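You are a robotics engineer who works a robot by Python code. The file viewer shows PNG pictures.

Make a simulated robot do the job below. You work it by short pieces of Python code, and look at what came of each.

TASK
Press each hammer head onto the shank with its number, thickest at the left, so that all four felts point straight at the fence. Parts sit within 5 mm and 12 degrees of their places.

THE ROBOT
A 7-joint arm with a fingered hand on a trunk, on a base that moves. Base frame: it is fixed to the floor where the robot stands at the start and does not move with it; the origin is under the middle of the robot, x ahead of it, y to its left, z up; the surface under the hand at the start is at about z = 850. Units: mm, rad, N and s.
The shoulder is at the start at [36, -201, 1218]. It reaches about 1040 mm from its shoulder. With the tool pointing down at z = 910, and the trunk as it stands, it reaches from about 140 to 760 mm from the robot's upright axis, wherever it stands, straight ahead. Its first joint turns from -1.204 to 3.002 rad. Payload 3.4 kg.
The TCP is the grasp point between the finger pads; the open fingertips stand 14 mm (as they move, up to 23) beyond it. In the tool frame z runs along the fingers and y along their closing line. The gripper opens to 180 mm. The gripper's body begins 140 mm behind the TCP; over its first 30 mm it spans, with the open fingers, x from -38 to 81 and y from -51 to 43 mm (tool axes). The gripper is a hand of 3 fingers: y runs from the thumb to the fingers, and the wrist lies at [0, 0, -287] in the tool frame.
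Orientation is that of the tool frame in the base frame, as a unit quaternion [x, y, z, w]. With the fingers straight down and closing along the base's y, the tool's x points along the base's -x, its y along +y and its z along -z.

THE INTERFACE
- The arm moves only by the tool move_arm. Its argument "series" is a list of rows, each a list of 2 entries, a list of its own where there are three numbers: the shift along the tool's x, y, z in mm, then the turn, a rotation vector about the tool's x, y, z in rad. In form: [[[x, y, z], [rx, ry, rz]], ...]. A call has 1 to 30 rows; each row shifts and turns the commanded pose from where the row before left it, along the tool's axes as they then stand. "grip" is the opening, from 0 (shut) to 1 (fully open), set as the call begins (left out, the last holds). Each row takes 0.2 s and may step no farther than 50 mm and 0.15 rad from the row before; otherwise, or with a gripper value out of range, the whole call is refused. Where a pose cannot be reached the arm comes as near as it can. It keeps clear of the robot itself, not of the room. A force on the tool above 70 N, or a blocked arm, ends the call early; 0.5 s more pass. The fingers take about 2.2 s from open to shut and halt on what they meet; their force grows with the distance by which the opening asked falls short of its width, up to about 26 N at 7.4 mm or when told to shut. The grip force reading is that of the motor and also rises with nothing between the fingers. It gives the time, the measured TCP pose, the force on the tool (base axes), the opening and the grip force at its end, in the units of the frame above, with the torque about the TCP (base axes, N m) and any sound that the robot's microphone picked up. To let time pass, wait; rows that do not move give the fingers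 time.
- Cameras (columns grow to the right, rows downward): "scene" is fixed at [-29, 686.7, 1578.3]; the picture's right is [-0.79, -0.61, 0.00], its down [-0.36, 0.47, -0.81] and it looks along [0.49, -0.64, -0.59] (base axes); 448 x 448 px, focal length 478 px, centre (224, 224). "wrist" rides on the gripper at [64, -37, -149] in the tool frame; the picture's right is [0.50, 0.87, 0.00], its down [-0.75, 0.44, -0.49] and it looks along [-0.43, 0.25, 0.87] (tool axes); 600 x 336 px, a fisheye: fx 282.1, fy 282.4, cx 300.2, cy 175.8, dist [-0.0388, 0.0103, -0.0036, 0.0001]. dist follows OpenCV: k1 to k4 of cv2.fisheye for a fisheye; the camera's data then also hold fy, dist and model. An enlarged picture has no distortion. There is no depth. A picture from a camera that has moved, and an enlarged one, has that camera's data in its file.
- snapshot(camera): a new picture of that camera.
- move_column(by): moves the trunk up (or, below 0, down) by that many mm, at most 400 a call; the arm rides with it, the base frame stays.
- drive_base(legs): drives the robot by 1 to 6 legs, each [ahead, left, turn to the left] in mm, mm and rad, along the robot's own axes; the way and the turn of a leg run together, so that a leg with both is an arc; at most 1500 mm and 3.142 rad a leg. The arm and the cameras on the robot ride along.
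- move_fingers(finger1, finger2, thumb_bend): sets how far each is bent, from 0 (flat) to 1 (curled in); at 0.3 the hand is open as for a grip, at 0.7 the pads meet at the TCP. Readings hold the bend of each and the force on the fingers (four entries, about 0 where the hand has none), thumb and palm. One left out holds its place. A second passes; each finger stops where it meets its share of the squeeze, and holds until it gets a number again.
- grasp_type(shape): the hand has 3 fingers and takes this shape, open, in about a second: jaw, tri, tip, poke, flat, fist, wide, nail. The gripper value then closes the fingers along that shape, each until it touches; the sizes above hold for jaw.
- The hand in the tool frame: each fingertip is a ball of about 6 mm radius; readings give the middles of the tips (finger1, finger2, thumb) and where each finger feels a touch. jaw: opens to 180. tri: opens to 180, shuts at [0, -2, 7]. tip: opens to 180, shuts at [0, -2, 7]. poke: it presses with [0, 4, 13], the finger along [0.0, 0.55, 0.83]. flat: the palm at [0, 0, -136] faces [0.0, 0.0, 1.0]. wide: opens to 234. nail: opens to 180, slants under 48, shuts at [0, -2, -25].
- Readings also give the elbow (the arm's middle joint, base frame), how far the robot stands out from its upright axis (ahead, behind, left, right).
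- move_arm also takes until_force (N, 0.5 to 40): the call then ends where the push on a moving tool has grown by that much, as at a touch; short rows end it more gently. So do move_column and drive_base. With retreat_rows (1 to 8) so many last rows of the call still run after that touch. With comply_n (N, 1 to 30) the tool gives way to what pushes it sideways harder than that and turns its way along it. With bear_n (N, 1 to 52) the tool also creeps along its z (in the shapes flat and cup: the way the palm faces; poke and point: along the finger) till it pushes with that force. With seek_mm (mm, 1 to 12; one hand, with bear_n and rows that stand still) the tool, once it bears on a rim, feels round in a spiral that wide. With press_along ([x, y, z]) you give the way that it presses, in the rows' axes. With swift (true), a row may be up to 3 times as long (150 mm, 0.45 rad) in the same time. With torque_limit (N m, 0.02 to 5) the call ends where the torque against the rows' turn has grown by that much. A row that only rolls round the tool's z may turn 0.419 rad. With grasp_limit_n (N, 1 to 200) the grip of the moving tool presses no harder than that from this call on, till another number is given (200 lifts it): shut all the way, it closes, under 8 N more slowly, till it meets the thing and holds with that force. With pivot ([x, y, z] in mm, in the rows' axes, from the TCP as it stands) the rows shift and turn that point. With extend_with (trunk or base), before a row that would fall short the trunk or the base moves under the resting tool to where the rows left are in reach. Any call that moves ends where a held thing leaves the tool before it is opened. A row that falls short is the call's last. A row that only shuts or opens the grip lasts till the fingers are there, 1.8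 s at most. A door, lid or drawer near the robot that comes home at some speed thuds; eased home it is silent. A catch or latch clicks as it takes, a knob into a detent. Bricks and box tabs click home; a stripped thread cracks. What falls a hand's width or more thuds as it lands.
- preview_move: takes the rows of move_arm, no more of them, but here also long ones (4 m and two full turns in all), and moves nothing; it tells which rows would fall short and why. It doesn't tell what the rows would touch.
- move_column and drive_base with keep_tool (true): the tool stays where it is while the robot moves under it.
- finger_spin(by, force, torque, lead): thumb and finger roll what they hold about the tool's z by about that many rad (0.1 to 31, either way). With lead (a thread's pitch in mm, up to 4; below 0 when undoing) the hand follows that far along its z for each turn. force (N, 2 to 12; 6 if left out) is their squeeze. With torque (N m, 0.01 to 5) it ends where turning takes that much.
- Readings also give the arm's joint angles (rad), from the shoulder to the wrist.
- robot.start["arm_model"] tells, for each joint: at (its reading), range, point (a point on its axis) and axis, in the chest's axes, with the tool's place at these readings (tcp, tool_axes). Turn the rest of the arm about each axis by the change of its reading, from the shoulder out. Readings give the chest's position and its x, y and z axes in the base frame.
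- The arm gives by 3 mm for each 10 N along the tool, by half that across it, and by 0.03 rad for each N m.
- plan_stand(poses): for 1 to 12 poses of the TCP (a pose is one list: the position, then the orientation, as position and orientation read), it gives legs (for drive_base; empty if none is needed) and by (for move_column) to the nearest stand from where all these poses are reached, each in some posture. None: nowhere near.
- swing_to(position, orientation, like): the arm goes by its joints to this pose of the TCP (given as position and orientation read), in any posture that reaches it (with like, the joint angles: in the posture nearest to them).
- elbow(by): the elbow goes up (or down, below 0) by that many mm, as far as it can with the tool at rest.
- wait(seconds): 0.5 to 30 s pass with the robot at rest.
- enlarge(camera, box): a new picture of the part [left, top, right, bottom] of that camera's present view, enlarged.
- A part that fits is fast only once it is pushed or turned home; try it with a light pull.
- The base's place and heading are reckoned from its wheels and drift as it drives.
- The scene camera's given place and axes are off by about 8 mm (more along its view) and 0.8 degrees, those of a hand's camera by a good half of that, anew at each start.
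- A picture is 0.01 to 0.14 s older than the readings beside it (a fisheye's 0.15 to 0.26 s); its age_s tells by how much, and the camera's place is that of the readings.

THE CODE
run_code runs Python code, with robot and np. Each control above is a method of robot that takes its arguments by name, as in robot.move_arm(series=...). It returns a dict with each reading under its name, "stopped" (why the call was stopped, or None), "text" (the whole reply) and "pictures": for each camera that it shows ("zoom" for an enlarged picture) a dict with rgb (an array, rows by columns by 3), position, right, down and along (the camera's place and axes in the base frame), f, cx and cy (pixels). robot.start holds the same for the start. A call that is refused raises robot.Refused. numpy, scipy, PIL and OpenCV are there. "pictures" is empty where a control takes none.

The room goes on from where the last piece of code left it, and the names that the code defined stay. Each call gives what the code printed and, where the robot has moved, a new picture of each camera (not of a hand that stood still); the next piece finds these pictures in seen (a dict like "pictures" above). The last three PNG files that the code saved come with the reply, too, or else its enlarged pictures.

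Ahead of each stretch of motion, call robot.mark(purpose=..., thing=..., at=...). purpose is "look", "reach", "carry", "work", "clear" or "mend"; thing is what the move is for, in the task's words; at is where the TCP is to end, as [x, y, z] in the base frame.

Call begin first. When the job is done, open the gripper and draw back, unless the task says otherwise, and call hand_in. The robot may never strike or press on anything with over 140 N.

Request:
begin()

```text
The code runs in /workdir/runs/start0.
time: 0.0
position: [386.4, -221.4, 1234.8]
orientation: [0.0, 1.0, 0.001, -0.001]
contact_force: [0.3, 0.2, 0.1]
torque: [0.01, 0.02, 0.02]
opening: 179.8
grasp_force: 0.1
shape: jaw
bend: [0.3, 0.3, 0.3]
finger forces: [0.0, 0.0, 0.0, 0.1, 0.1, 0.1]
fingertips: [[83.2, 47.9, 6.3], [-83.5, 48.8, 7.2], [-0.1, -96.2, 7.4]]
joint angles: [-0.016, 2.512, 0.365, 1.871, -0.618, 1.473, 2.042]
elbow: [86.1, -417.7, 1532.8]
trunk travel left (down, up): [-325.0, 217.0]
robot x, y, heading: [1.7, -0.5, 0.004]
stands out: [478.0, 255.0, 237.0, 509.0]
chest position: [17.8, -4.9, 1218.8]
chest axes: [[0.9985, 0.0002, -0.0541], [0.0, 1.0, 0.0043], [0.0541, -0.0043, 0.9985]]
at 0 s; pictures: scene, wrist
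```

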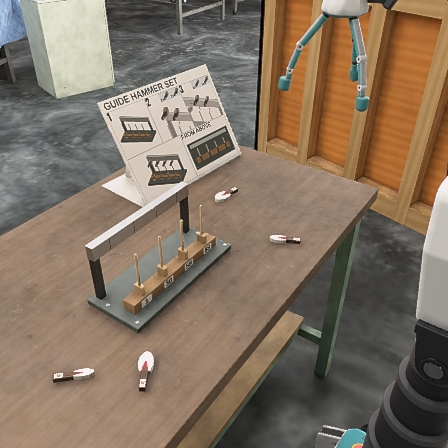

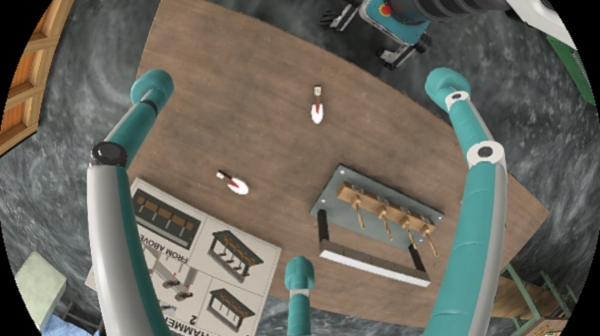

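```python
from PIL import Image
import os
print(robot.start.keys())
for k,v in robot.start['pictures'].items():
    print(k,{a:b for a,b in v.items() if a!='rgb'})
print(robot.start['arm_model'])
def zoom(cam,box,name=None):
    r=robot.enlarge(camera=cam,box=box)
    p=r['pictures']['zoom']
    if name: Image.fromarray(p['rgb']).save(name)
    return p
z1=zoom('scene',[90,55,250,215],'a.png')
z2=zoom('scene',[80,175,240,335],'b.png')
z3=zoom('scene',[45,310,165,430],'c.png')
print({a:b for a,b in z1.items() if a!='rgb'}, z1['rgb'].shape)
```

```text
dict_keys(['stopped', 'text', 'time', 'position', 'orientation', 'contact_force', 'torque', 'opening', 'grasp_force', 'shape', 'bend', 'finger forces', 'fingertips', 'joint angles', 'elbow', 'trunk travel left (down, up)', 'robot x, y, heading', 'stands out', 'chest position', 'chest axes', 'pictures', 'arm_model'])
scene {'position': array([ -29. ,  686.7, 1578.3]), 'right': array([-0.791 , -0.6118,  0.    ]), 'down': array([-0.362 ,  0.4681, -0.8061]), 'along': array([ 0.4931, -0.6376, -0.5918]), 'f': 478.3, 'cx': 224.0, 'cy': 224.0, 'age_s': 0.034}
wrist {'position': array([ 322.3, -258.4, 1383.7]), 'right': array([-0.4991,  0.8665,  0.0016]), 'down': array([0.7544, 0.4336, 0.493 ]), 'along': array([ 0.4265,  0.2472, -0.87  ]), 'f': 282.1, 'cx': 300.2, 'cy': 175.8, 'fy': 282.4, 'dist': array([-0.0388,  0.0103, -0.0036,  0.0001]), 'model': 'fisheye', 'age_s': 0.223}
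{'at': [-0.01484, 2.51083, 0.36547, 1.87047, -0.6175, 1.47323, 2.04186], 'range': [[-1.15192, 2.96706], [-0.40143, 2.56563], [-2.56563, 2.56563], [0.03491, 2.51327], [-2.86234, 2.86234], [-2.00713, 2.00713], [-3.00197, 3.00197]], 'point': [[17.6, -120.8, 1.0], [17.6, -195.7, 1.3], [18.8, -263.4, 94.8], [51.7, -412.0, 319.4], [162.2, -376.2, 340.4], [347.7, -208.5, 326.1], [350.8, -208.8, 271.2]], 'axis': [[-0.0002, -1.0, 0.0043], [-0.9999, 0.0003, 0.013], [0.0103, -0.5863, 0.8101], [-0.3501, 0.7567, 0.5521], [0.8919, 0.4494, -0.0505], [-0.4512, 0.8919, -0.0318], [0.0563, -0.0071, -0.9984]], 'slides': [False, False, False, False, False, False, False], 'tcp': [363.9, -210.5, 39.3], 'tool_axes': [[-0.9984, 0.0018, -0.0563], [0.0022, 1.0, -0.0069], [0.0563, -0.0071, -0.9984]]}
{'position': array([ -29. ,  686.7, 1578.3]), 'right': array([-0.791 , -0.6118,  0.    ]), 'down': array([-0.362 ,  0.4681, -0.8061]), 'along': array([ 0.4931, -0.6376, -0.5918]), 'f': 1339.2, 'cx': 375.2, 'cy': 473.2, 'age_s': 0.034} (448, 448, 3)
at 0 s; pictures: a.png, b.png, c.png
```

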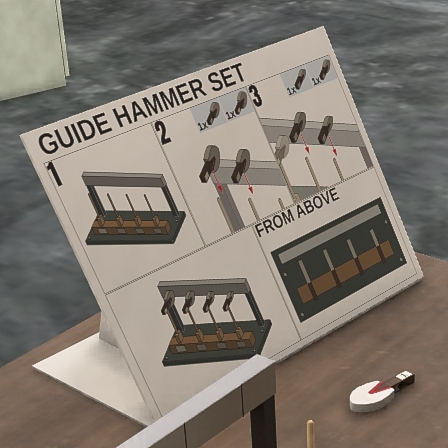

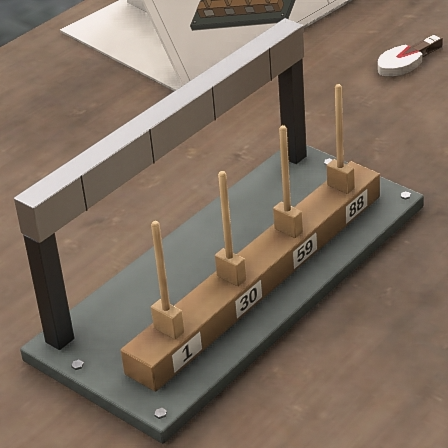

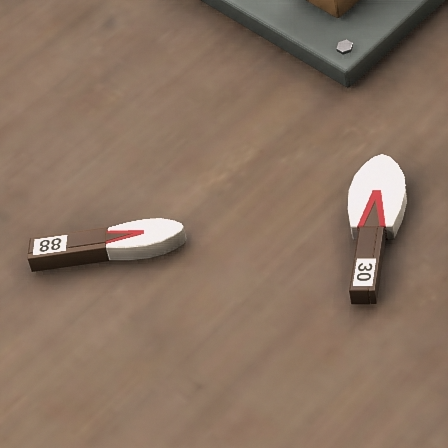

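```python
z4=zoom('scene',[150,60,230,140],'a.png')
z5=zoom('scene',[140,120,240,200],'b.png')
z6=zoom('scene',[208,170,308,270],'c.png')
```

```text
at 0 s; pictures: a.png, b.png, c.png
```

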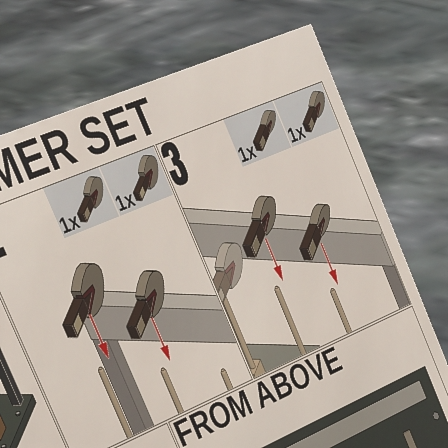

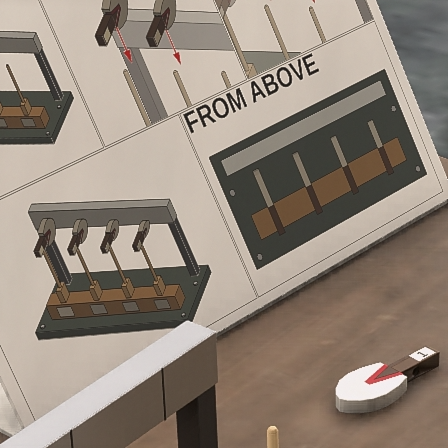

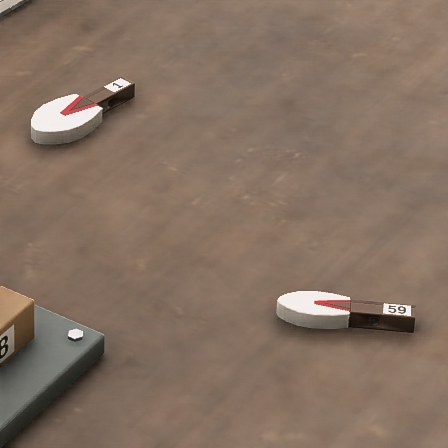

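```python
w1=zoom('wrist',[288,75,348,135],'a.png')
w2=zoom('wrist',[203,152,263,212],'b.png')
w3=zoom('wrist',[120,180,280,336],'c.png')
print({a:b for a,b in w1.items() if a!='rgb'}, w1['rgb'].shape)
```

```text
{'position': array([ 322.3, -258.4, 1383.7]), 'right': array([-0.4991,  0.8665,  0.0016]), 'down': array([0.7544, 0.4336, 0.493 ]), 'along': array([ 0.4265,  0.2472, -0.87  ]), 'f': 2238.3, 'cx': 149.3, 'cy': 887.0, 'age_s': 0.223} (600, 600, 3)
at 0 s; pictures: a.png, b.png, c.png
```

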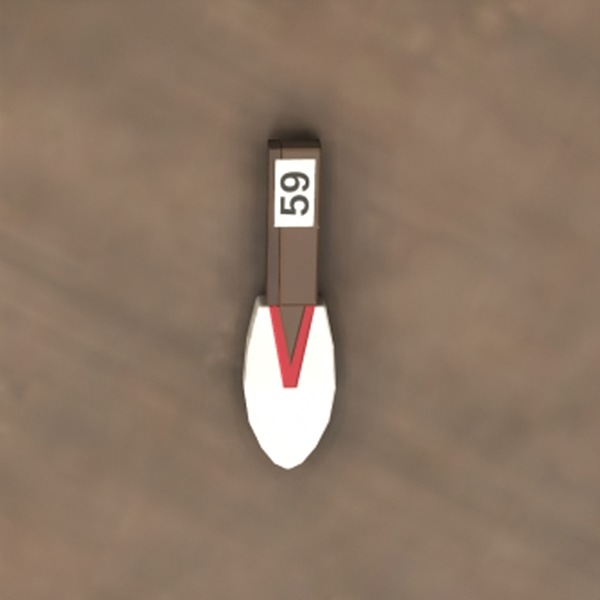

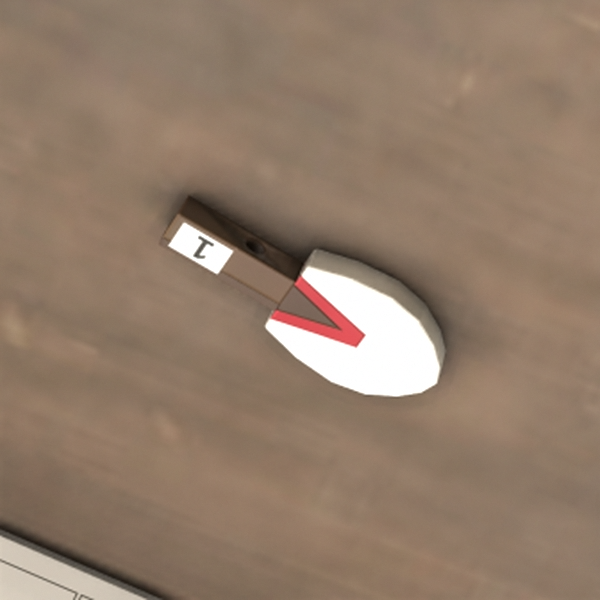

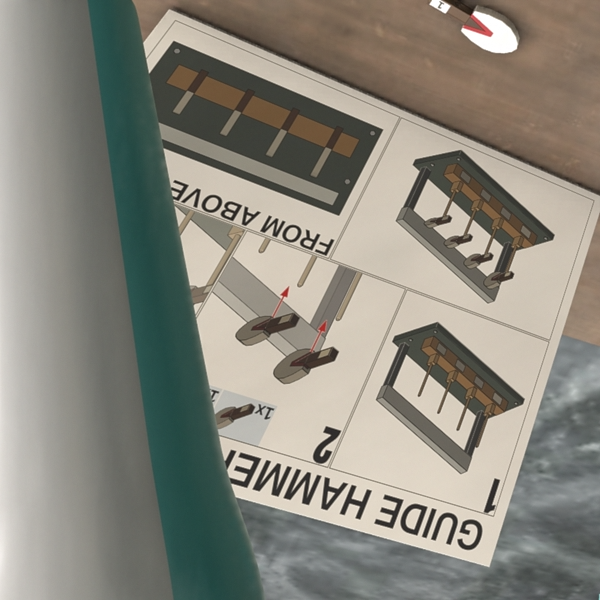

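```python
def up(p,s=2,gain=1.0,gamma=1.0):
    a=p['rgb'].astype(float)/255
    a=np.clip(a*gain,0,1)**gamma
    im=Image.fromarray((a*255).astype(np.uint8))
    return im.resize((int(im.width*s),int(im.height*s)),Image.BICUBIC)
s1=zoom('scene',[207,174,247,214]); s59=zoom('scene',[265,220,305,260]); s30=zoom('scene',[124,348,168,392]); s88=zoom('scene',[51,352,97,398])
M=Image.new('RGB',(896,896))
for i,p in enumerate([s1,s59,s30,s88]):
    M.paste(up(p,1,1.3,0.6),((i%2)*448,(i//2)*448))
M.save('a.png')
w1=zoom('wrist',[295,80,340,125]); w2=zoom('wrist',[210,160,255,205])
M=Image.new('RGB',(1200,600))
for i,p in enumerate([w1,w2]):
    M.paste(up(p,1,1.3,0.6),(i*600,0))
M.save('b.png')
w3=zoom('wrist',[300,150,450,300],'c.png')
```

```text
at 0 s; pictures: a.png, b.png, c.png
```

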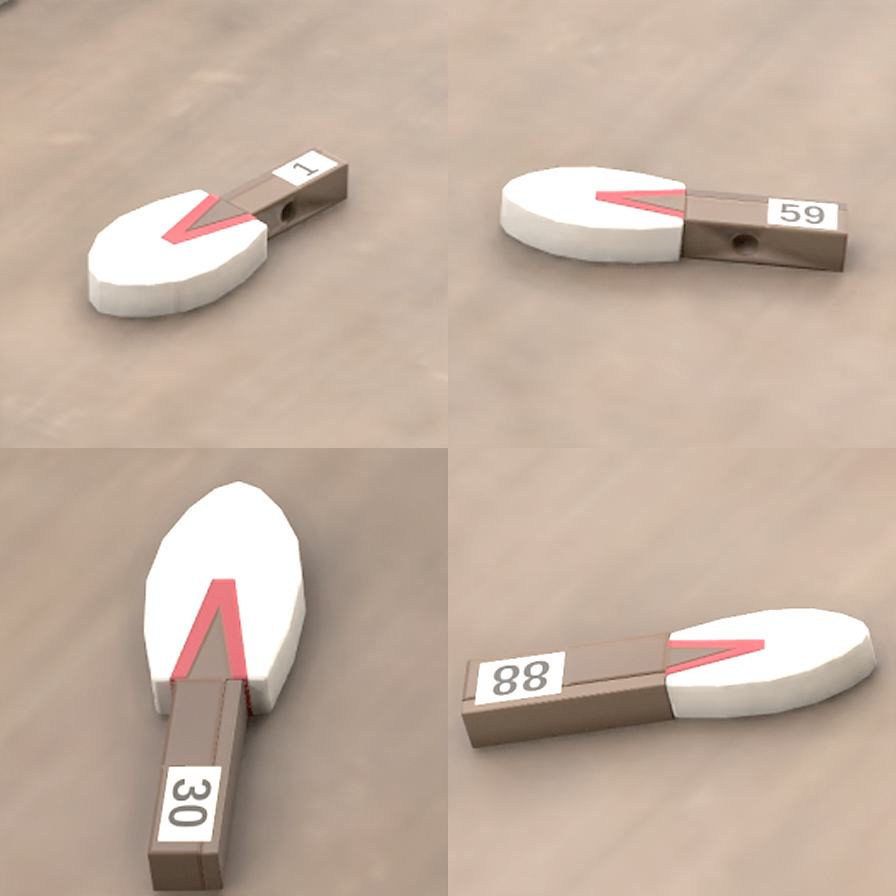

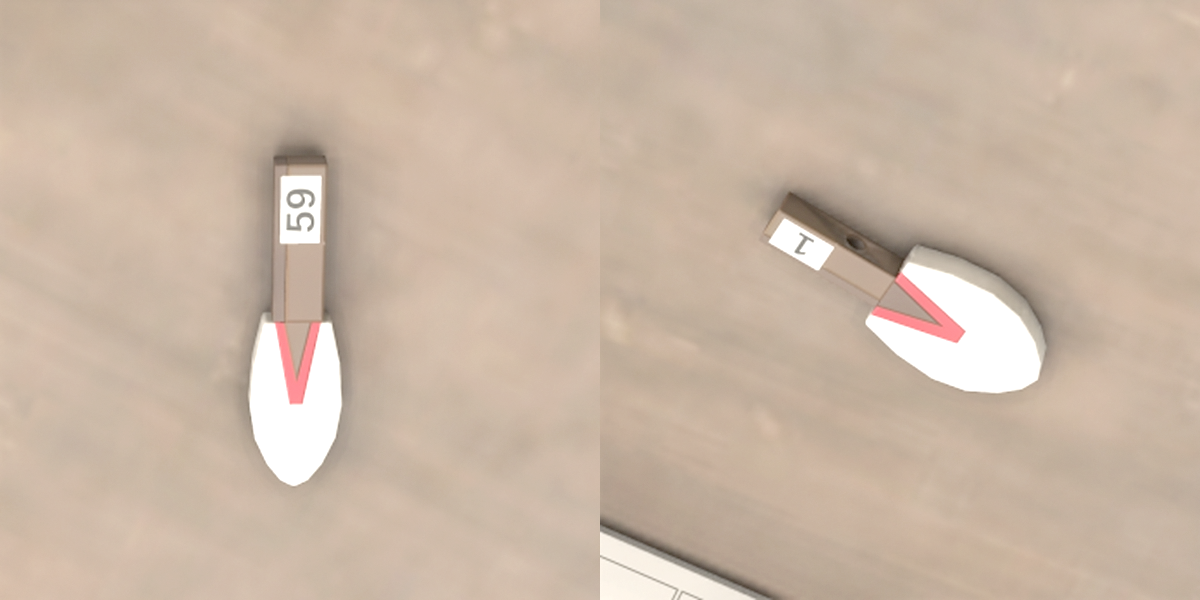

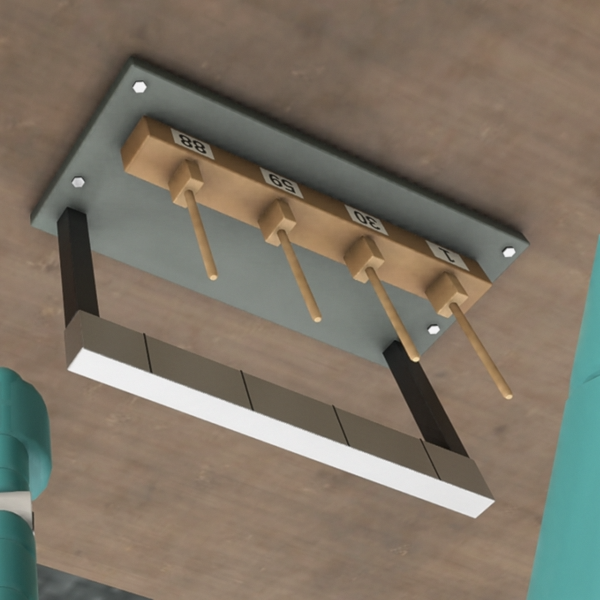

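```python
from scipy.spatial.transform import Rotation as Rot
np.set_printoptions(precision=2,suppress=True,linewidth=160)
def ray(p,u,v):
    d=p['right']*(u-p['cx'])/p['f']+p['down']*(v-p['cy'])/p.get('fy',p['f'])+p['along']
    return np.array(p['position'],float),d/np.linalg.norm(d)
def onz(p,u,v,z):
    o,d=ray(p,u,v); return o+d*(z-o[2])/d[2]
def tri(rs):
    A=np.zeros((3,3));b=np.zeros(3)
    for o,d in rs:
        P=np.eye(3)-np.outer(d,d);A+=P;b+=P@o
    x=np.linalg.solve(A,b)
    return x,[np.linalg.norm((np.eye(3)-np.outer(d,d))@(x-o)) for o,d in rs]
def proj(p,X):
    X=np.asarray(X,float)-p['position']
    x,y,z=X@p['right'],X@p['down'],X@p['along']
    if p.get('model')=='fisheye':
        r=np.hypot(x,y);th=np.arctan2(r,z);k=p['dist']
        td=th*(1+k[0]*th**2+k[1]*th**4+k[2]*th**6+k[3]*th**8)
        return np.array([p['cx']+p['f']*td*x/r,p['cy']+p['fy']*td*y/r]).T
    return np.array([p['cx']+p['f']*x/z,p['cy']+p['f']*y/z]).T
sj1=zoom('scene',[122,222,197,297]); sj2=zoom('scene',[158,180,233,255]); 
up(sj1,2).save('a.png'); up(sj2,2).save('b.png')
wj=zoom('wrist',[335,175,445,285]); up(wj,1.5).save('c.png')
W0=w3; S0=z2
pairs={'sh1':((156,222),(509,396)),'sh30':((222.5,172.5),(416,359)),'sh59':((283,127),(318,319)),'sh88':((338.5,86),(213.5,277.5)),
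'boltNL':((160.5,412),(508.5,252)),'boltFL':((77.5,364),(433.5,329)),'boltNR':((405.5,194.5),(139.5,87)),'boltFR':((328,161),(79,182)),
'fenceTNL':((35,209),(494,501)),'fenceTFL':((15,198),(476,517)),'fenceTNR':((305,27),(83,348)),'fenceTFR':((287,18),(68,369))}
for k,(a,b) in pairs.items():
    print(k,*tri([ray(S0,*a),ray(W0,*b)]))
```

```text
sh1 [543.09 228.14 983.37] [np.float64(1.3469512237097663), np.float64(1.3469512237097054)]
sh30 [547.89 158.14 982.13] [np.float64(2.0904576364886744), np.float64(2.090457636488589)]
sh59 [552.43  87.76 981.03] [np.float64(2.447221823635186), np.float64(2.4472218236352736)]
sh88 [557.28  17.12 979.64] [np.float64(3.3118712671143147), np.float64(3.311871267114172)]
boltNL [507.57 275.81 855.89] [np.float64(0.20147873410401268), np.float64(0.20147873410424352)]
boltFL [590.67 280.5  856.07] [np.float64(0.5524622726092504), np.float64(0.5524622726092429)]
boltNR [527.58 -32.88 850.31] [np.float64(2.486381402716017), np.float64(2.486381402716103)]
boltFR [610.95 -27.42 851.58] [np.float64(2.4807664493511408), np.float64(2.4807664493513912)]
fenceTNL [611.   276.62 993.4 ] [np.float64(2.302512156409099), np.float64(2.3025121564090516)]
fenceTFL [629.27 278.08 994.11] [np.float64(1.3265786131984776), np.float64(1.3265786131984667)]
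fenceTNR [629.68 -24.4  989.19] [np.float64(5.060421866474851), np.float64(5.0604218664749645)]
fenceTFR [648.07 -23.52 990.82] [np.float64(4.068060703592842), np.float64(4.068060703592855)]
at 0 s; pictures: a.png, b.png, c.png
```

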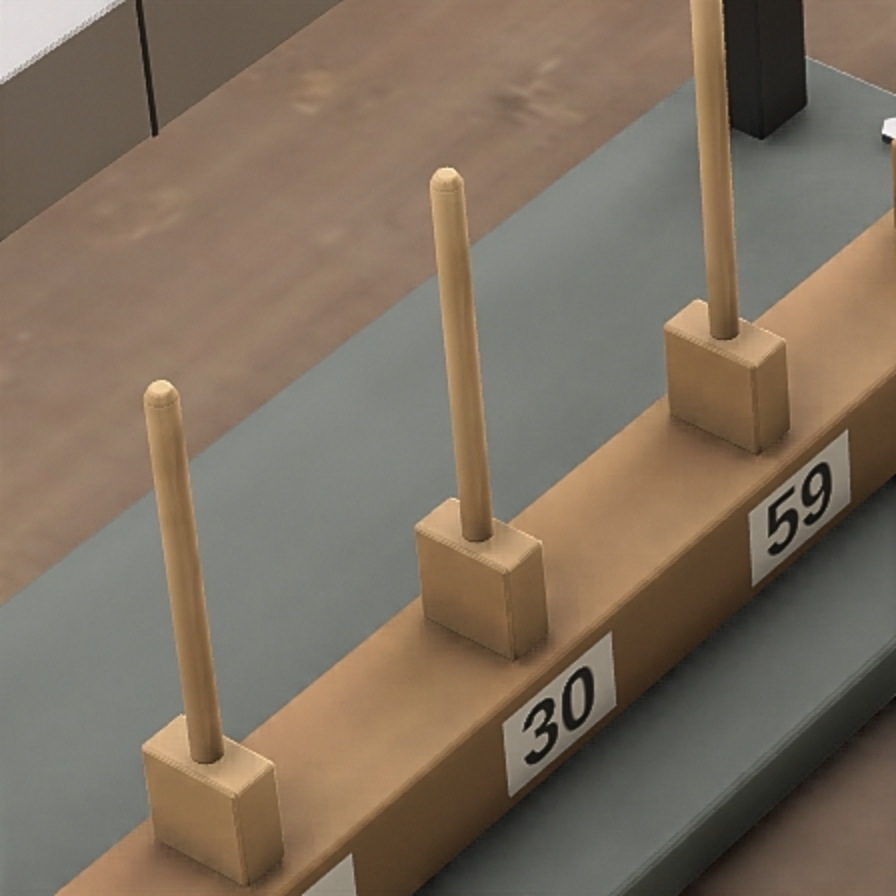

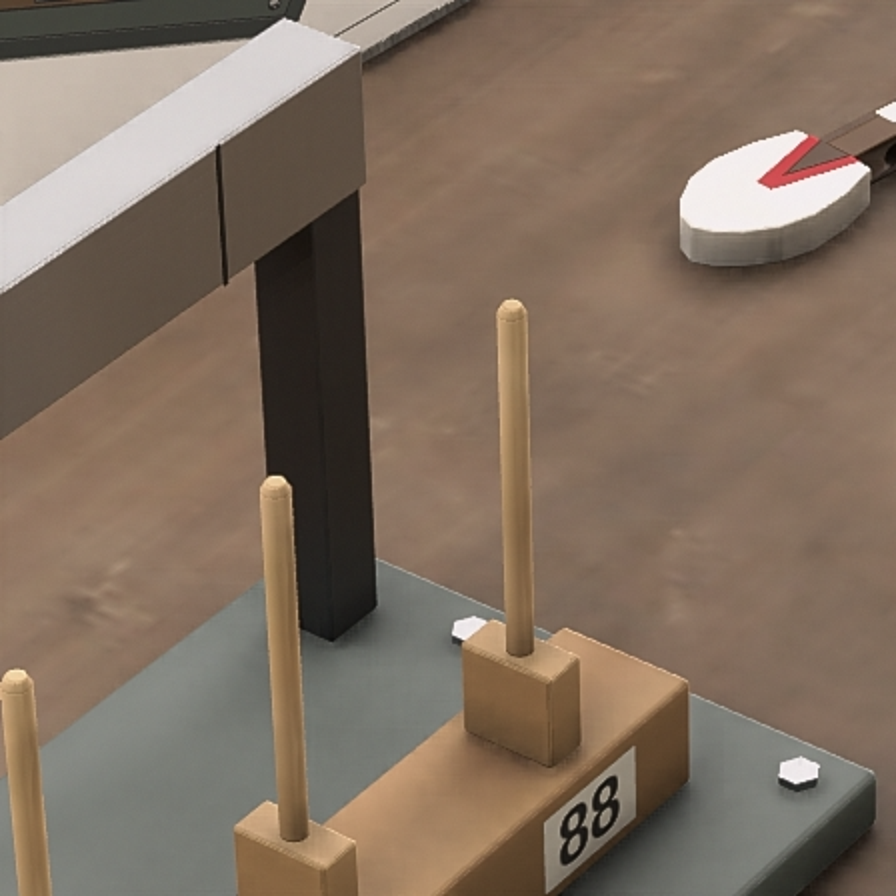

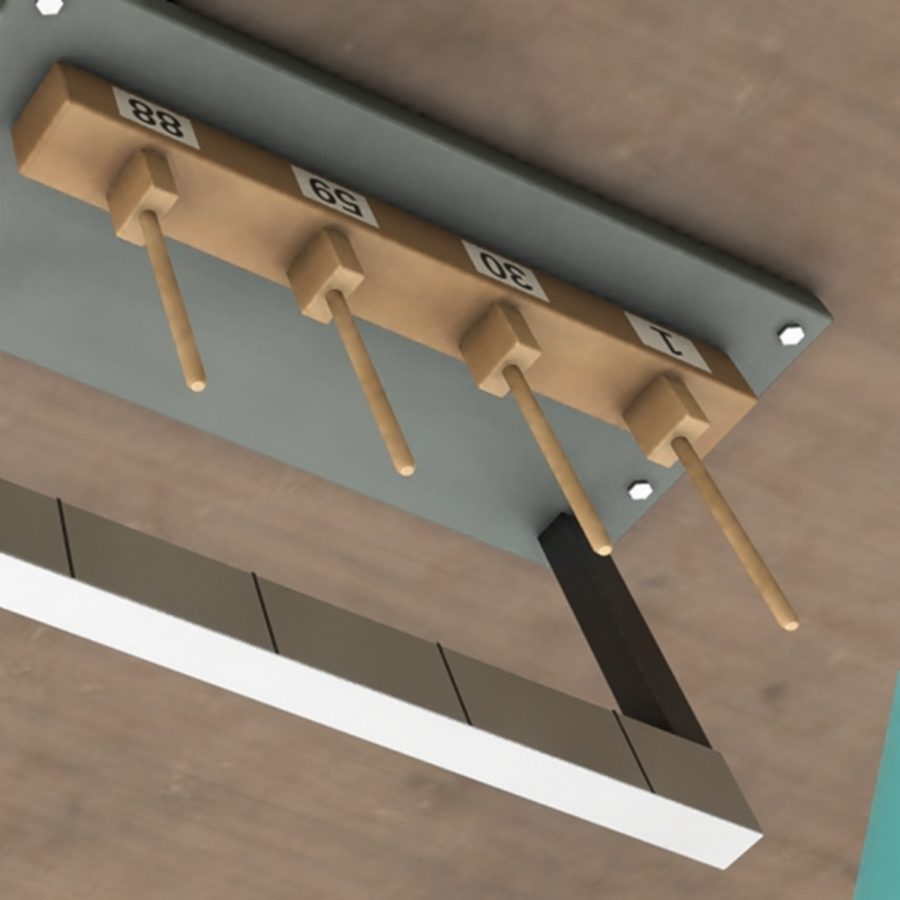

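```python
# head 59: scene s59 (offset 448,0) ; wrist w1 ; head 1: s1 ; w2 (offset 600)
P59={'tailTopHole':((846-448,232),(325,163)),'tailTopCap':((848-448,203),(274,163)),'labA':((837-448,229),(321,176)),'labB':((768-448,225),(320,244)),'labC':((768-448,198),(279,243)),
'redtip':((596-448,195),(296,404)),'juncHole':((683-448,218),(320,323)),'juncCap':((685-448,190),(276,322)),'tip':((502-448,196),(294,485))}
for k,(a,b) in P59.items(): print(59,k,*tri([ray(s59,*a),ray(w1,*b)]))
P1={'redtip':((168,241),(961-600,338)),'labA':((338,165),(781-600,219)),'labB':((296,186),(834-600,250)),'labC':((273,170),(821-600,270)),'hole':((288,212),(855-600,242)),'tailBotHole':((346,196),(790-600,193)),'tailTopHole':((348,165),(779-600,211))}
for k,(a,b) in P1.items(): print(1,k,*tri([ray(s1,*a),ray(w2,*b)]))
print(s1['f'],w1['f'])
```

```text
59 tailTopHole [ 394.04 -169.69  839.87] [np.float64(1.5078560042339513), np.float64(1.5078560042339106)]
59 tailTopCap [ 399.85 -180.06  839.02] [np.float64(1.8192156819863317), np.float64(1.8192156819862824)]
59 labA [ 396.55 -169.12  840.09] [np.float64(1.9780011367330765), np.float64(1.9780011367329238)]
59 labB [ 409.78 -161.04  840.07] [np.float64(2.2650404932356145), np.float64(2.265040493235817)]
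59 labC [ 414.68 -169.58  840.  ] [np.float64(2.05726488089588), np.float64(2.0572648808958385)]
59 redtip [ 445.46 -145.76  841.19] [np.float64(2.396824802194637), np.float64(2.3968248021947156)]
59 juncHole [ 425.76 -151.1   840.61] [np.float64(2.2326974187999395), np.float64(2.232697418799883)]
59 juncCap [ 430.96 -160.43  840.31] [np.float64(2.2159858776915837), np.float64(2.2159858776916854)]
59 tip [ 463.62 -134.9   839.2 ] [np.float64(2.7079917734273806), np.float64(2.7079917734276187)]
1 redtip [ 678.11 -212.27  842.92] [np.float64(4.955853211808043), np.float64(4.955853211808165)]
1 labA [ 668.31 -270.82  840.54] [np.float64(5.418140269638693), np.float64(5.418140269638525)]
1 labB [ 669.54 -254.4   841.79] [np.float64(5.311543552913547), np.float64(5.311543552913562)]
1 labC [ 676.95 -255.01  843.18] [np.float64(4.846029212625934), np.float64(4.8460292126257904)]
1 hole [ 668.47 -250.17  836.05] [np.float64(4.873094529213006), np.float64(4.873094529212867)]
1 tailBotHole [ 665.94 -271.87  831.05] [np.float64(4.993174533019685), np.float64(4.993174533019632)]
1 tailTopHole [ 666.14 -272.23  840.66] [np.float64(5.420663206881964), np.float64(5.420663206881732)]
5356.7 2238.3
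at 0 s; pictures: none, as the robot has not moved
```

```python
h1=zoom('scene',[265,0,395,130]); up(h1,2).save('a.png')
h2=zoom('wrist',[60,40,260,240]); h3=zoom('wrist',[350,40,550,240]); h4=zoom('wrist',[250,236,350,336])
M=Image.new('RGB',(1200,600)); M.paste(up(h2,1),(0,0)); M.paste(up(h3,1),(600,0)); M.save('b.png')
up(h4,1).save('c.png')
import inspect
print([a for a in dir(robot) if not a.startswith('_')])
```

```text
['Refused', 'start']
at 0 s; pictures: a.png, b.png, c.png
```

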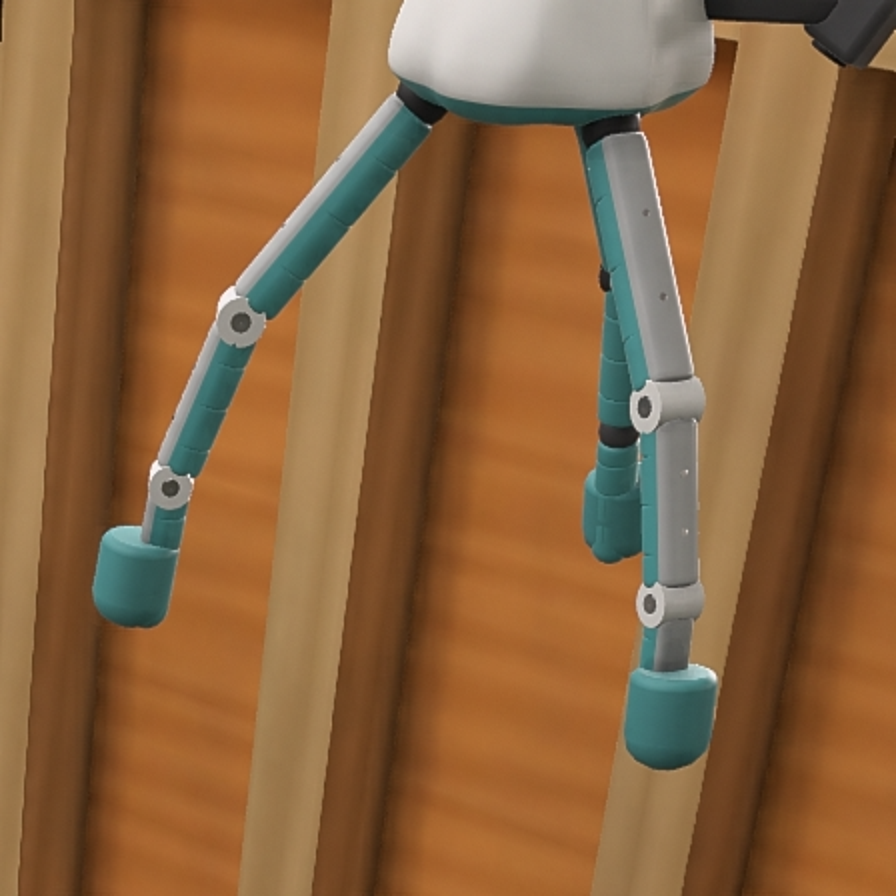

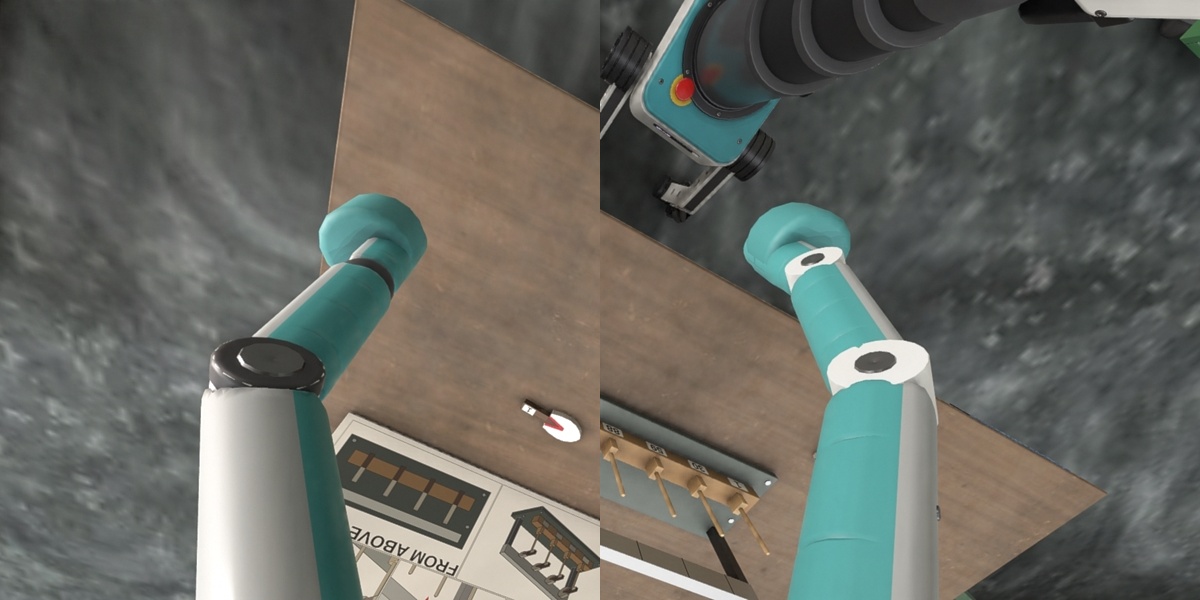

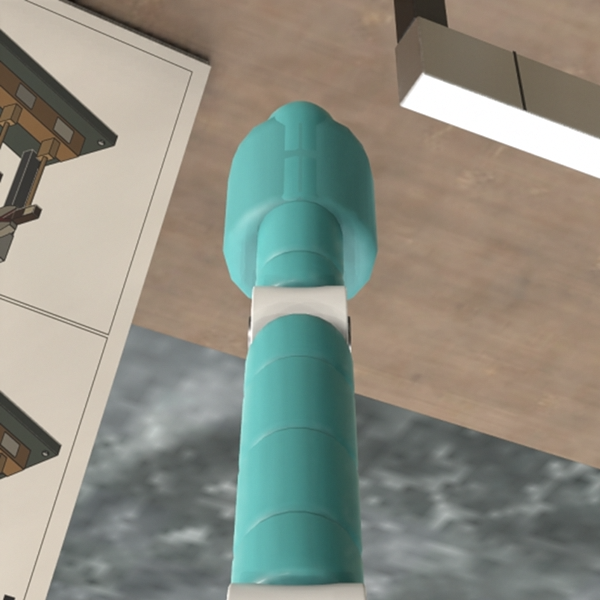

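```python
from PIL import ImageDraw
st=robot.start
def pose(r): return np.array(r['position'],float),Rot.from_quat(r['orientation']).as_matrix()
p0,R0=pose(st)
tips=np.array(st['fingertips'])@R0.T+p0
print(tips)
a=zoom('scene',[270,65,300,95]); b=zoom('scene',[342,60,394,112])
def mark(p,pts,s=1,col=(255,0,0),im=None,r=3):
    im=im or up(p,s); d=ImageDraw.Draw(im)
    for X in pts:
        u,v=proj(p,X)*s; d.ellipse([u-r,v-r,u+r,v+r],outline=col)
    return im
M=Image.new('RGB',(1344,672)); M.paste(mark(a,tips,1.5),(0,0)); M.paste(mark(b,tips,1.5),(672,0)); M.save('a.png')
c=zoom('wrist',[122,60,182,120]); d=zoom('wrist',[418,58,478,118]); e=zoom('wrist',[275,250,325,300])
M=Image.new('RGB',(1500,500))
for i,p in enumerate([c,d,e]): M.paste(mark(p,tips,500/600),(500*i,0))
M.save('b.png')
print(b['f'],c['f'],d['f'],e['f'])
```

```text
[[ 303.19 -173.49 1228.76]
 [ 469.89 -172.59 1227.53]
 [ 386.49 -317.59 1227.21]]
4120.6 1691.5 1684.8 2238.3
at 0 s; pictures: a.png, b.png
```

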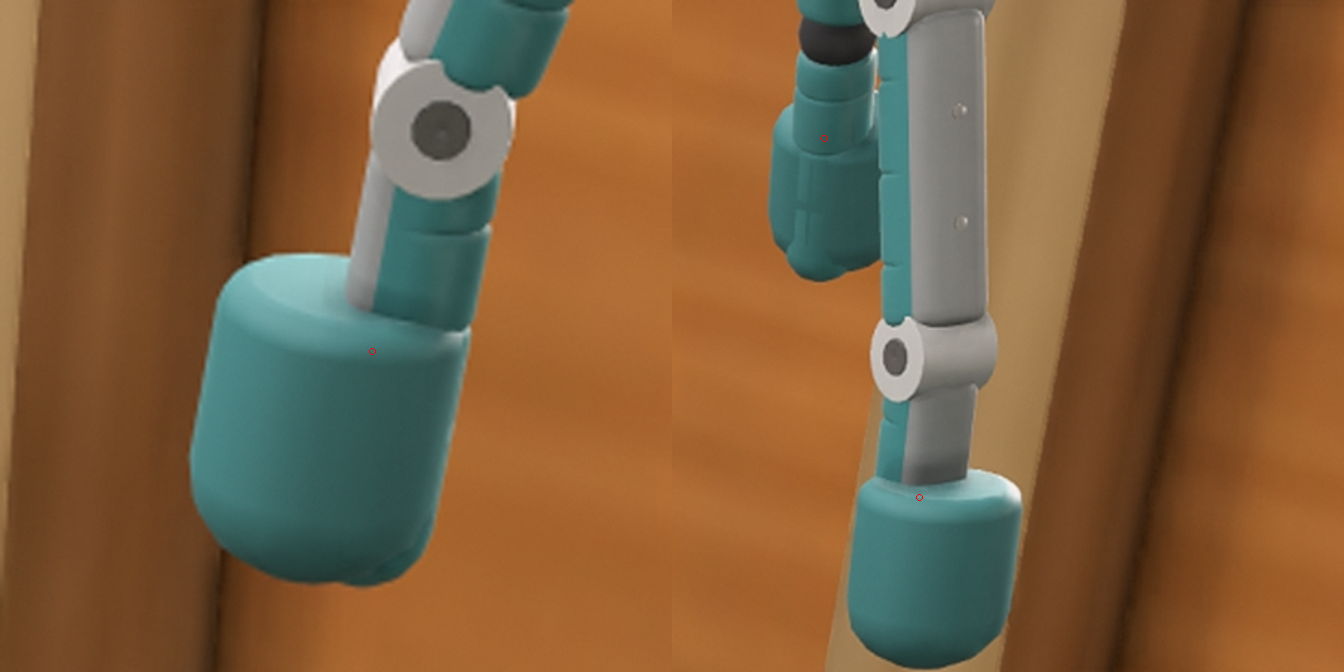

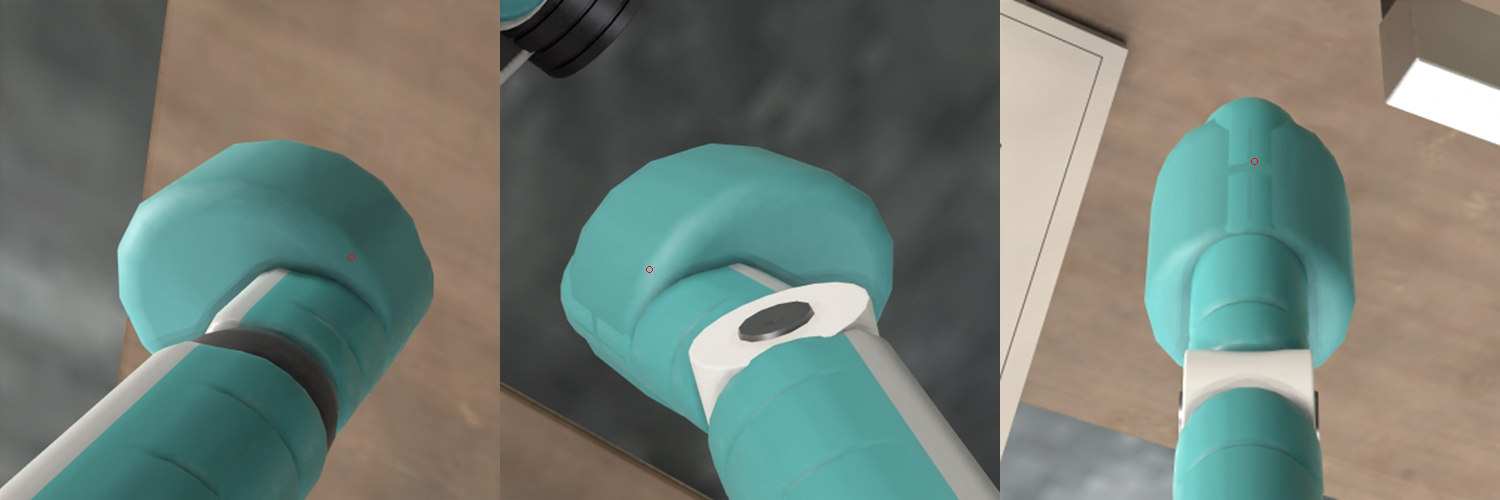

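```python
import time
from scipy.optimize import least_squares
OBS=[]  # (kind, pic-without-rgb, name, uv, sigma, stand)
STAND=0
def cam(p): return {k:v for k,v in p.items() if k!='rgb'}
def add(kind,p,name,uv,sig=1.5,stand=None): OBS.append((kind,cam(p),name,np.array(uv,float),sig,STAND if stand is None else stand))
for k,(a_,b_) in pairs.items():
    if k.startswith('sh'): continue
    add('s',S0,k,a_,1.0); add('w',W0,k,b_,1.0)
for k,uv in {'sh1':(161.5,387),'sh30':(446,174)}.items(): add('s',sj1,k,np.array(uv)/2,1.0)
for k,uv in {'sh59':(275.5,482),'sh88':(511,304)}.items(): add('s',sj2,k,np.array(uv)/2,1.0)
for k,uv in {'sh1':(791.5,625.5),'sh30':(604,551),'sh59':(406,470),'sh88':(197.5,385.5)}.items(): add('w',wj,k,np.array(uv)/1.5,1.0)
for k,uv in {'ft1':(206,753),'ft30':(478,533)}.items(): add('s',sj1,k,np.array(uv)/2,1.5)
for k,uv in {'ft59':(293,832),'ft88':(520,648)}.items(): add('s',sj2,k,np.array(uv)/2,1.5)
for k,uv in {'ft1':(681,444),'ft30':(513,372),'ft59':(335,297),'ft88':(149,217)}.items(): add('w',wj,k,np.array(uv)/1.5,1.5)
for k,(a_,b_) in P59.items():
    if k in('labA','labB','labC','redtip','juncHole','juncCap'): add('s',s59,'59'+k,a_,2); add('w',w1,'59'+k,b_,1.5)
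for k,(a_,b_) in P1.items():
    if k in('labA','labB','labC','redtip'): add('s',s1,'1'+k,a_,2); add('w',w2,'1'+k,b_,1.5)
KNOWN={'tipF2_0':tips[1],'tipT_0':tips[2]}
add('s',a,'tipF2_0',np.array([368,522])/1.5,8); add('s',b,'tipT_0',np.array([820-672,246])/1.5,4)
add('w',e,'tipT_0',np.array([252,159])*1.2,5)
def corr(p,c):
    B=np.array([p['right'],p['down'],p['along']],float).T
    U,_,Vt=np.linalg.svd(B); B=U@Vt
    q=dict(p); q['position']=np.array(p['position'])+B@c[:3]
    B2=B@Rot.from_rotvec(c[3:6]).as_matrix()
    q['right'],q['down'],q['along']=B2.T
    return q
def standfix(p,s):
    Rz=Rot.from_rotvec([0,0,s[2]]).as_matrix(); c0=np.array([450,100,0.])
    q=dict(p); q['position']=Rz@(p['position']-c0)+c0+np.array([s[0],s[1],0])
    for k in('right','down','along'): q[k]=Rz@p[k]
    return q
CAL={'s':np.zeros(6),'w':np.zeros(6)}; PT={}
def solve(verbose=True):
    names=sorted({o[2] for o in OBS}-set(KNOWN))
    x0=[CAL['s'],CAL['w']]
    for n in names:
        if n not in PT:
            rs=[ray(corr(o[1],CAL[o[0]]),*o[3]) for o in OBS if o[2]==n]
            PT[n]=tri(rs)[0] if len(rs)>1 else rs[0][0]+rs[0][1]*(860-rs[0][0][2])/rs[0][1][2]
        x0.append(PT[n])
    x0=np.concatenate(x0)
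    def res(x,det=False):
        C={'s':x[:6],'w':x[6:12]}; P=dict(KNOWN); P.update({n:x[12+3*i:15+3*i] for i,n in enumerate(names)})
        r=[x[:3]/np.array([5,5,9]),x[3:6]/0.009,x[6:9]/3,x[9:12]/0.005]
        D=[]
        for k,p,n,uv,sg,s_ in OBS:
            e_=(proj(corr(p,C[k]),P[n])-uv); r.append(e_/sg); D.append((k,n,e_))
        for grp,sg in [(['sh1','sh30','sh59','sh88'],.2),(['ft1','ft30','ft59','ft88'],.2),(['boltNL','boltNR','boltFL','boltFR'],.2),(['fenceTNL','fenceTNR','fenceTFL','fenceTFR'],.3),([n for n in names if 'lab' in n or 'red' in n or 'junc' in n],.5)]:
            z=np.array([P[n][2] for n in grp]); r.append((z-z.mean())/sg)
        for k in('1','30','59','88'): r.append((P['sh'+k]-P['ft'+k])[:2]/.3)
        if det: return C,P,D
        return np.concatenate(r)
    so=least_squares(res,x0,x_scale=np.r_[[1,1,1,.002,.002,.002]*2,np.ones(3*len(names))],loss='soft_l1')
    C,P,D=res(so.x,True); CAL.update(C); PT.update(P)
    cov=np.linalg.inv(so.jac.T@so.jac)
    if verbose:
        print('cost',so.cost); 
        for k in C: print(k,C[k][:3],np.degrees(C[k][3:]))
        for i,n in enumerate(names): print(n,P[n],np.sqrt(np.diag(cov)[12+3*i:15+3*i]))
        print([(k,n,e_.round(1)) for k,n,e_ in D if np.abs(e_).max()>2])
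solve()
def cs(p): return corr(p,CAL['s'])
def cw(p): return corr(p,CAL['w'])
zt=PT['59labA'][2]
for nm,p,pts in [('30',s30,[(190,766-448),(188,842-448),(224,579-448),(238,482-448),(187,853-448)]),('88',s88,[(565-448,668-448),(476-448,683-448),(764-448,645-448),(872-448,630-448),(465-448,684-448)])]:
    print(nm,[onz(cs(p),*uv,zt) for uv in pts])
```

```text
cost 265.24709820181977
s [ 3.38  5.25 -7.57] [ 0.59  1.04 -0.39]
w [-80.38 -69.33  -0.85] [-1.88 -1.17  1.1 ]
1labA [ 701.66 -375.4   786.15] [12.13  9.02  8.69]
1labB [ 704.05 -358.1   786.33] [11.97  9.04  8.69]
1labC [ 712.67 -359.18  786.64] [12.02  9.14  8.69]
1redtip [ 715.2  -313.27  786.27] [11.61  9.18  8.67]
59juncCap [ 447.16 -253.07  786.32] [10.08  6.49  8.65]
59juncHole [ 441.93 -243.11  786.3 ] [9.98 6.46 8.65]
59labA [ 410.11 -261.75  786.6 ] [10.08  6.12  8.65]
59labB [ 424.52 -253.39  786.36] [10.03  6.27  8.65]
59labC [ 429.42 -262.5   786.46] [10.13  6.3   8.65]
59redtip [ 463.31 -237.74  786.33] [9.98 6.68 8.65]
boltFL [633.9  224.07 790.41] [ 7.69 10.39  8.61]
boltFR [ 648.27 -112.42  790.44] [9.51 8.86 8.61]
boltNL [543.38 219.5  790.4 ] [7.26 9.57 8.61]
boltNR [ 556.52 -117.57  790.43] [9.19 7.94 8.61]
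fenceTFL [675.92 224.2  939.6 ] [ 7.54 10.64  7.53]
fenceTFR [ 689.06 -107.57  939.45] [9.46 9.29 7.54]
fenceTNL [655.42 222.3  939.46] [ 7.45 10.45  7.54]
fenceTNR [ 668.1  -108.68  939.32] [9.39 9.09 7.54]
ft1 [580.8  169.68 840.85] [7.29 9.44 8.18]
ft30 [584.21  92.33 840.84] [7.67 9.05 8.18]
ft59 [587.68  14.86 840.85] [8.15 8.71 8.18]
ft88 [590.61 -62.41 840.85] [8.73 8.42 8.18]
sh1 [580.79 169.66 928.64] [7.27 9.44 7.54]
sh30 [584.28  92.32 928.62] [7.65 9.04 7.54]
sh59 [587.71  14.85 928.63] [8.13 8.7  7.54]
sh88 [590.66 -62.38 928.66] [8.72 8.41 7.54]
[('w', 'boltFL', array([ 0.4, -3.5])), ('w', 'fenceTNL', array([ 0.3, -2.9])), ('w', 'fenceTFL', array([-0.3, -2.2])), ('s', 'sh88', array([2. , 2.1])), ('w', 'sh1', array([-0.3,  2.1])), ('w', 'sh30', array([0.1, 3.3])), ('w', 'sh59', array([-0.1,  5.8])), ('w', 'sh88', array([-0.4,  7. ])), ('w', 'ft1', array([ 0.3, -2.5])), ('s', '1redtip', array([-1. , -2.5])), ('s', '1labA', array([ 0.1, -2. ])), ('s', '1labC', array([-0.2,  2.3])), ('s', 'tipF2_0', array([-148. ,  -44.3])), ('s', 'tipT_0', array([-92.5, -22.8])), ('w', 'tipT_0', array([   0.7, -575.5]))]
30 [array([429.28, 316.81, 786.6 ]), array([417.52, 329.11, 786.6 ]), array([455.2 , 281.39, 786.6 ]), array([470.03, 262.38, 786.6 ]), array([415.95, 330.94, 786.6 ])]
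88 [array([560.  , 404.55, 786.6 ]), array([571.09, 417.69, 786.6 ]), array([532.9 , 376.51, 786.6 ]), array([518.54, 360.75, 786.6 ]), array([572.62, 419.18, 786.6 ])]
at 0 s; pictures: none, as the robot has not moved
```

```python
CAL={'s':np.zeros(6),'w':np.zeros(6)}; PT={}
def solve(verbose=True,vert=None,show=None):
    names=sorted({o[2] for o in OBS}-set(KNOWN))
    x0=[CAL['s'],CAL['w']]
    for n in names:
        if n not in PT:
            rs=[ray(corr(o[1],CAL[o[0]]),*o[3]) for o in OBS if o[2]==n]
            PT[n]=tri(rs)[0] if len(rs)>1 else rs[0][0]+rs[0][1]*(860-rs[0][0][2])/rs[0][1][2]
        x0.append(PT[n])
    x0=np.concatenate(x0)
    def res(x,det=False):
        C={'s':x[:6],'w':x[6:12]}; P=dict(KNOWN); P.update({n:x[12+3*i:15+3*i] for i,n in enumerate(names)})
        r=[x[:3]/np.array([5,5,9]),x[3:6]/0.009,x[6:9]/3,x[9:12]/0.005]
        D=[]
        for k,p,n,uv,sg,s_ in OBS:
            e_=(proj(corr(p,C[k]),P[n])-uv); r.append(e_/sg); D.append((k,n,e_))
        for grp,sg in [(['sh1','sh30','sh59','sh88'],.3),(['ft1','ft30','ft59','ft88'],.3),(['boltNL','boltNR','boltFL','boltFR'],.3),(['fenceTNL','fenceTNR','fenceTFL','fenceTFR'],.5),([n for n in names if 'lab' in n or 'red' in n or 'junc' in n],.7)]:
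            z=np.array([P[n][2] for n in grp]); r.append((z-z.mean())/sg)
        if vert:
            for k in('1','30','59','88'): r.append((P['sh'+k]-P['ft'+k])[:2]/vert)
        if det: return C,P,D
        return np.concatenate(r)
    so=least_squares(res,x0,x_scale=np.r_[[1,1,1,.002,.002,.002]*2,np.ones(3*len(names))])
    C,P,D=res(so.x,True); CAL.update(C); PT.update(P)
    cov=np.linalg.inv(so.jac.T@so.jac)
    if verbose:
        print('cost',so.cost); 
        for k in C: print(k,C[k][:3],np.degrees(C[k][3:]))
        for i,n in enumerate(names):
            if show is None or any(s in n for s in show): print(n,P[n],np.sqrt(np.diag(cov)[12+3*i:15+3*i]))
        print([(k,n,e_.round(1)) for k,n,e_ in D if np.abs(e_).max()>2])
solve()
zt=PT['59labA'][2]
for nm,p,pts in [('30',s30,[(190,766-448),(188,842-448),(224,579-448),(238,482-448),(187,853-448)]),('88',s88,[(565-448,668-448),(476-448,683-448),(764-448,645-448),(872-448,630-448),(465-448,684-448)])]:
    print(nm,[onz(cs(p),*uv,zt) for uv in pts])
```

```text
cost 1841.0603951994037
s [-20.37  10.52   6.69] [ 0.37  2.17 -2.14]
w [ -79.64 -102.15   24.79] [-4.19 -1.44  0.93]
1labA [ 697.89 -373.94  776.88] [3.34 1.74 3.13]
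1labB [ 700.44 -357.    776.96] [3.35 1.69 3.11]
1labC [ 708.99 -358.02  777.37] [3.41 1.72 3.11]
1redtip [ 712.15 -312.96  776.11] [3.39 1.63 3.07]
59juncCap [ 447.39 -256.95  778.42] [1.9  1.01 3.02]
59juncHole [ 442.37 -247.37  778.24] [1.89 1.02 3.01]
59labA [ 411.17 -265.85  779.56] [1.78 0.97 3.02]
59labB [ 425.27 -257.58  778.83] [1.83 0.99 3.02]
59labC [ 429.97 -266.33  779.11] [1.83 0.99 3.02]
59redtip [ 463.34 -241.82  777.86] [1.96 1.05 3.01]
boltFL [634.27 221.73 774.35] [3.48 3.35 2.93]
boltFR [ 649.32 -115.17  774.57] [2.98 1.82 2.93]
boltNL [544.38 215.09 774.12] [3.06 3.21 2.93]
boltNR [ 557.91 -121.8   774.61] [2.47 1.62 2.92]
fenceTFL [676.72 225.38 921.15] [3.23 3.33 2.03]
fenceTFR [ 690.8  -108.64  920.22] [2.71 1.81 2.01]
fenceTNL [656.44 223.36 920.78] [3.13 3.29 2.03]
fenceTNR [ 669.62 -109.99  919.89] [2.57 1.76 2.  ]
ft1 [581.37 166.77 823.2 ] [2.91 2.93 2.55]
ft30 [584.9   89.   823.26] [2.75 2.55 2.54]
ft59 [588.89  11.19 823.35] [2.61 2.19 2.54]
ft88 [591.86 -66.38 823.47] [2.51 1.86 2.54]
sh1 [582.61 168.24 908.89] [2.65 2.86 2.  ]
sh30 [586.58  90.34 908.77] [2.47 2.47 1.98]
sh59 [589.85  12.14 908.7 ] [2.31 2.1  1.97]
sh88 [592.86 -65.6  908.86] [2.19 1.74 1.97]
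[('s', 'boltNL', array([-3.6, -5.9])), ('w', 'boltNL', array([ 3.2, -4.6])), ('s', 'boltFL', array([-5.5, -7. ])), ('w', 'boltFL', array([ 3.1, -8.2])), ('s', 'boltFR', array([-2.4, -0.3])), ('w', 'boltFR', array([-0.2, -2.4])), ('s', 'fenceTNL', array([-2.8, -3.5])), ('w', 'fenceTNL', array([ 1.1, -4.5])), ('s', 'fenceTFL', array([-2.8, -2.6])), ('w', 'fenceTFL', array([ 0.5, -4.7])), ('s', 'fenceTNR', array([3. , 1.5])), ('w', 'fenceTNR', array([-0.1,  3.1])), ('s', 'fenceTFR', array([2.6, 2.7])), ('w', 'fenceTFR', array([-0.6,  2.9])), ('s', 'sh1', array([1.5, 2.2])), ('s', 'sh30', array([3.1, 3.8])), ('s', 'sh59', array([5.2, 6. ])), ('s', 'sh88', array([7.2, 9.1])), ('w', 'sh1', array([-1.3,  3.2])), ('w', 'sh30', array([-1.9,  6.1])), ('w', 'sh59', array([-2.7,  9.3])), ('w', 'sh88', array([-4.1, 11.8])), ('s', 'ft1', array([-2.8, -4.1])), ('s', 'ft30', array([-1.7, -2.5])), ('s', 'ft88', array([0.5, 2.5])), ('w', 'ft1', array([ 2.9, -5.7])), ('w', 'ft30', array([ 1.6, -3.3])), ('s', '59labA', array([-4.6,  1.6])), ('w', '59labA', array([-0.6, -2.4])), ('s', '59labB', array([-3.5,  0.3])), ('s', '59labC', array([-1.7,  2. ])), ('s', '1redtip', array([-1.1, -8.1])), ('w', '1redtip', array([ 2.5, -2. ])), ('s', '1labA', array([ 0.9, -3.1])), ('s', '1labB', array([ 0. , -3.8])), ('s', 'tipF2_0', array([ -40.9, -104.8])), ('s', 'tipT_0', array([-30.5, -35.5])), ('w', 'tipT_0', array([ -2.3, -46.4]))]
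30 [array([422.08, 316.62, 779.56]), array([410.56, 328.65, 779.56]), array([447.59, 281.89, 779.56]), array([462.15, 263.26, 779.56]), array([409.03, 330.44, 779.56])]
88 [array([546.44, 405.32, 779.56]), array([556.82, 418.38, 779.56]), array([520.95, 377.32, 779.56]), array([507.42, 361.56, 779.56]), array([558.26, 419.87, 779.56])]
at 0 s; pictures: none, as the robot has not moved
```

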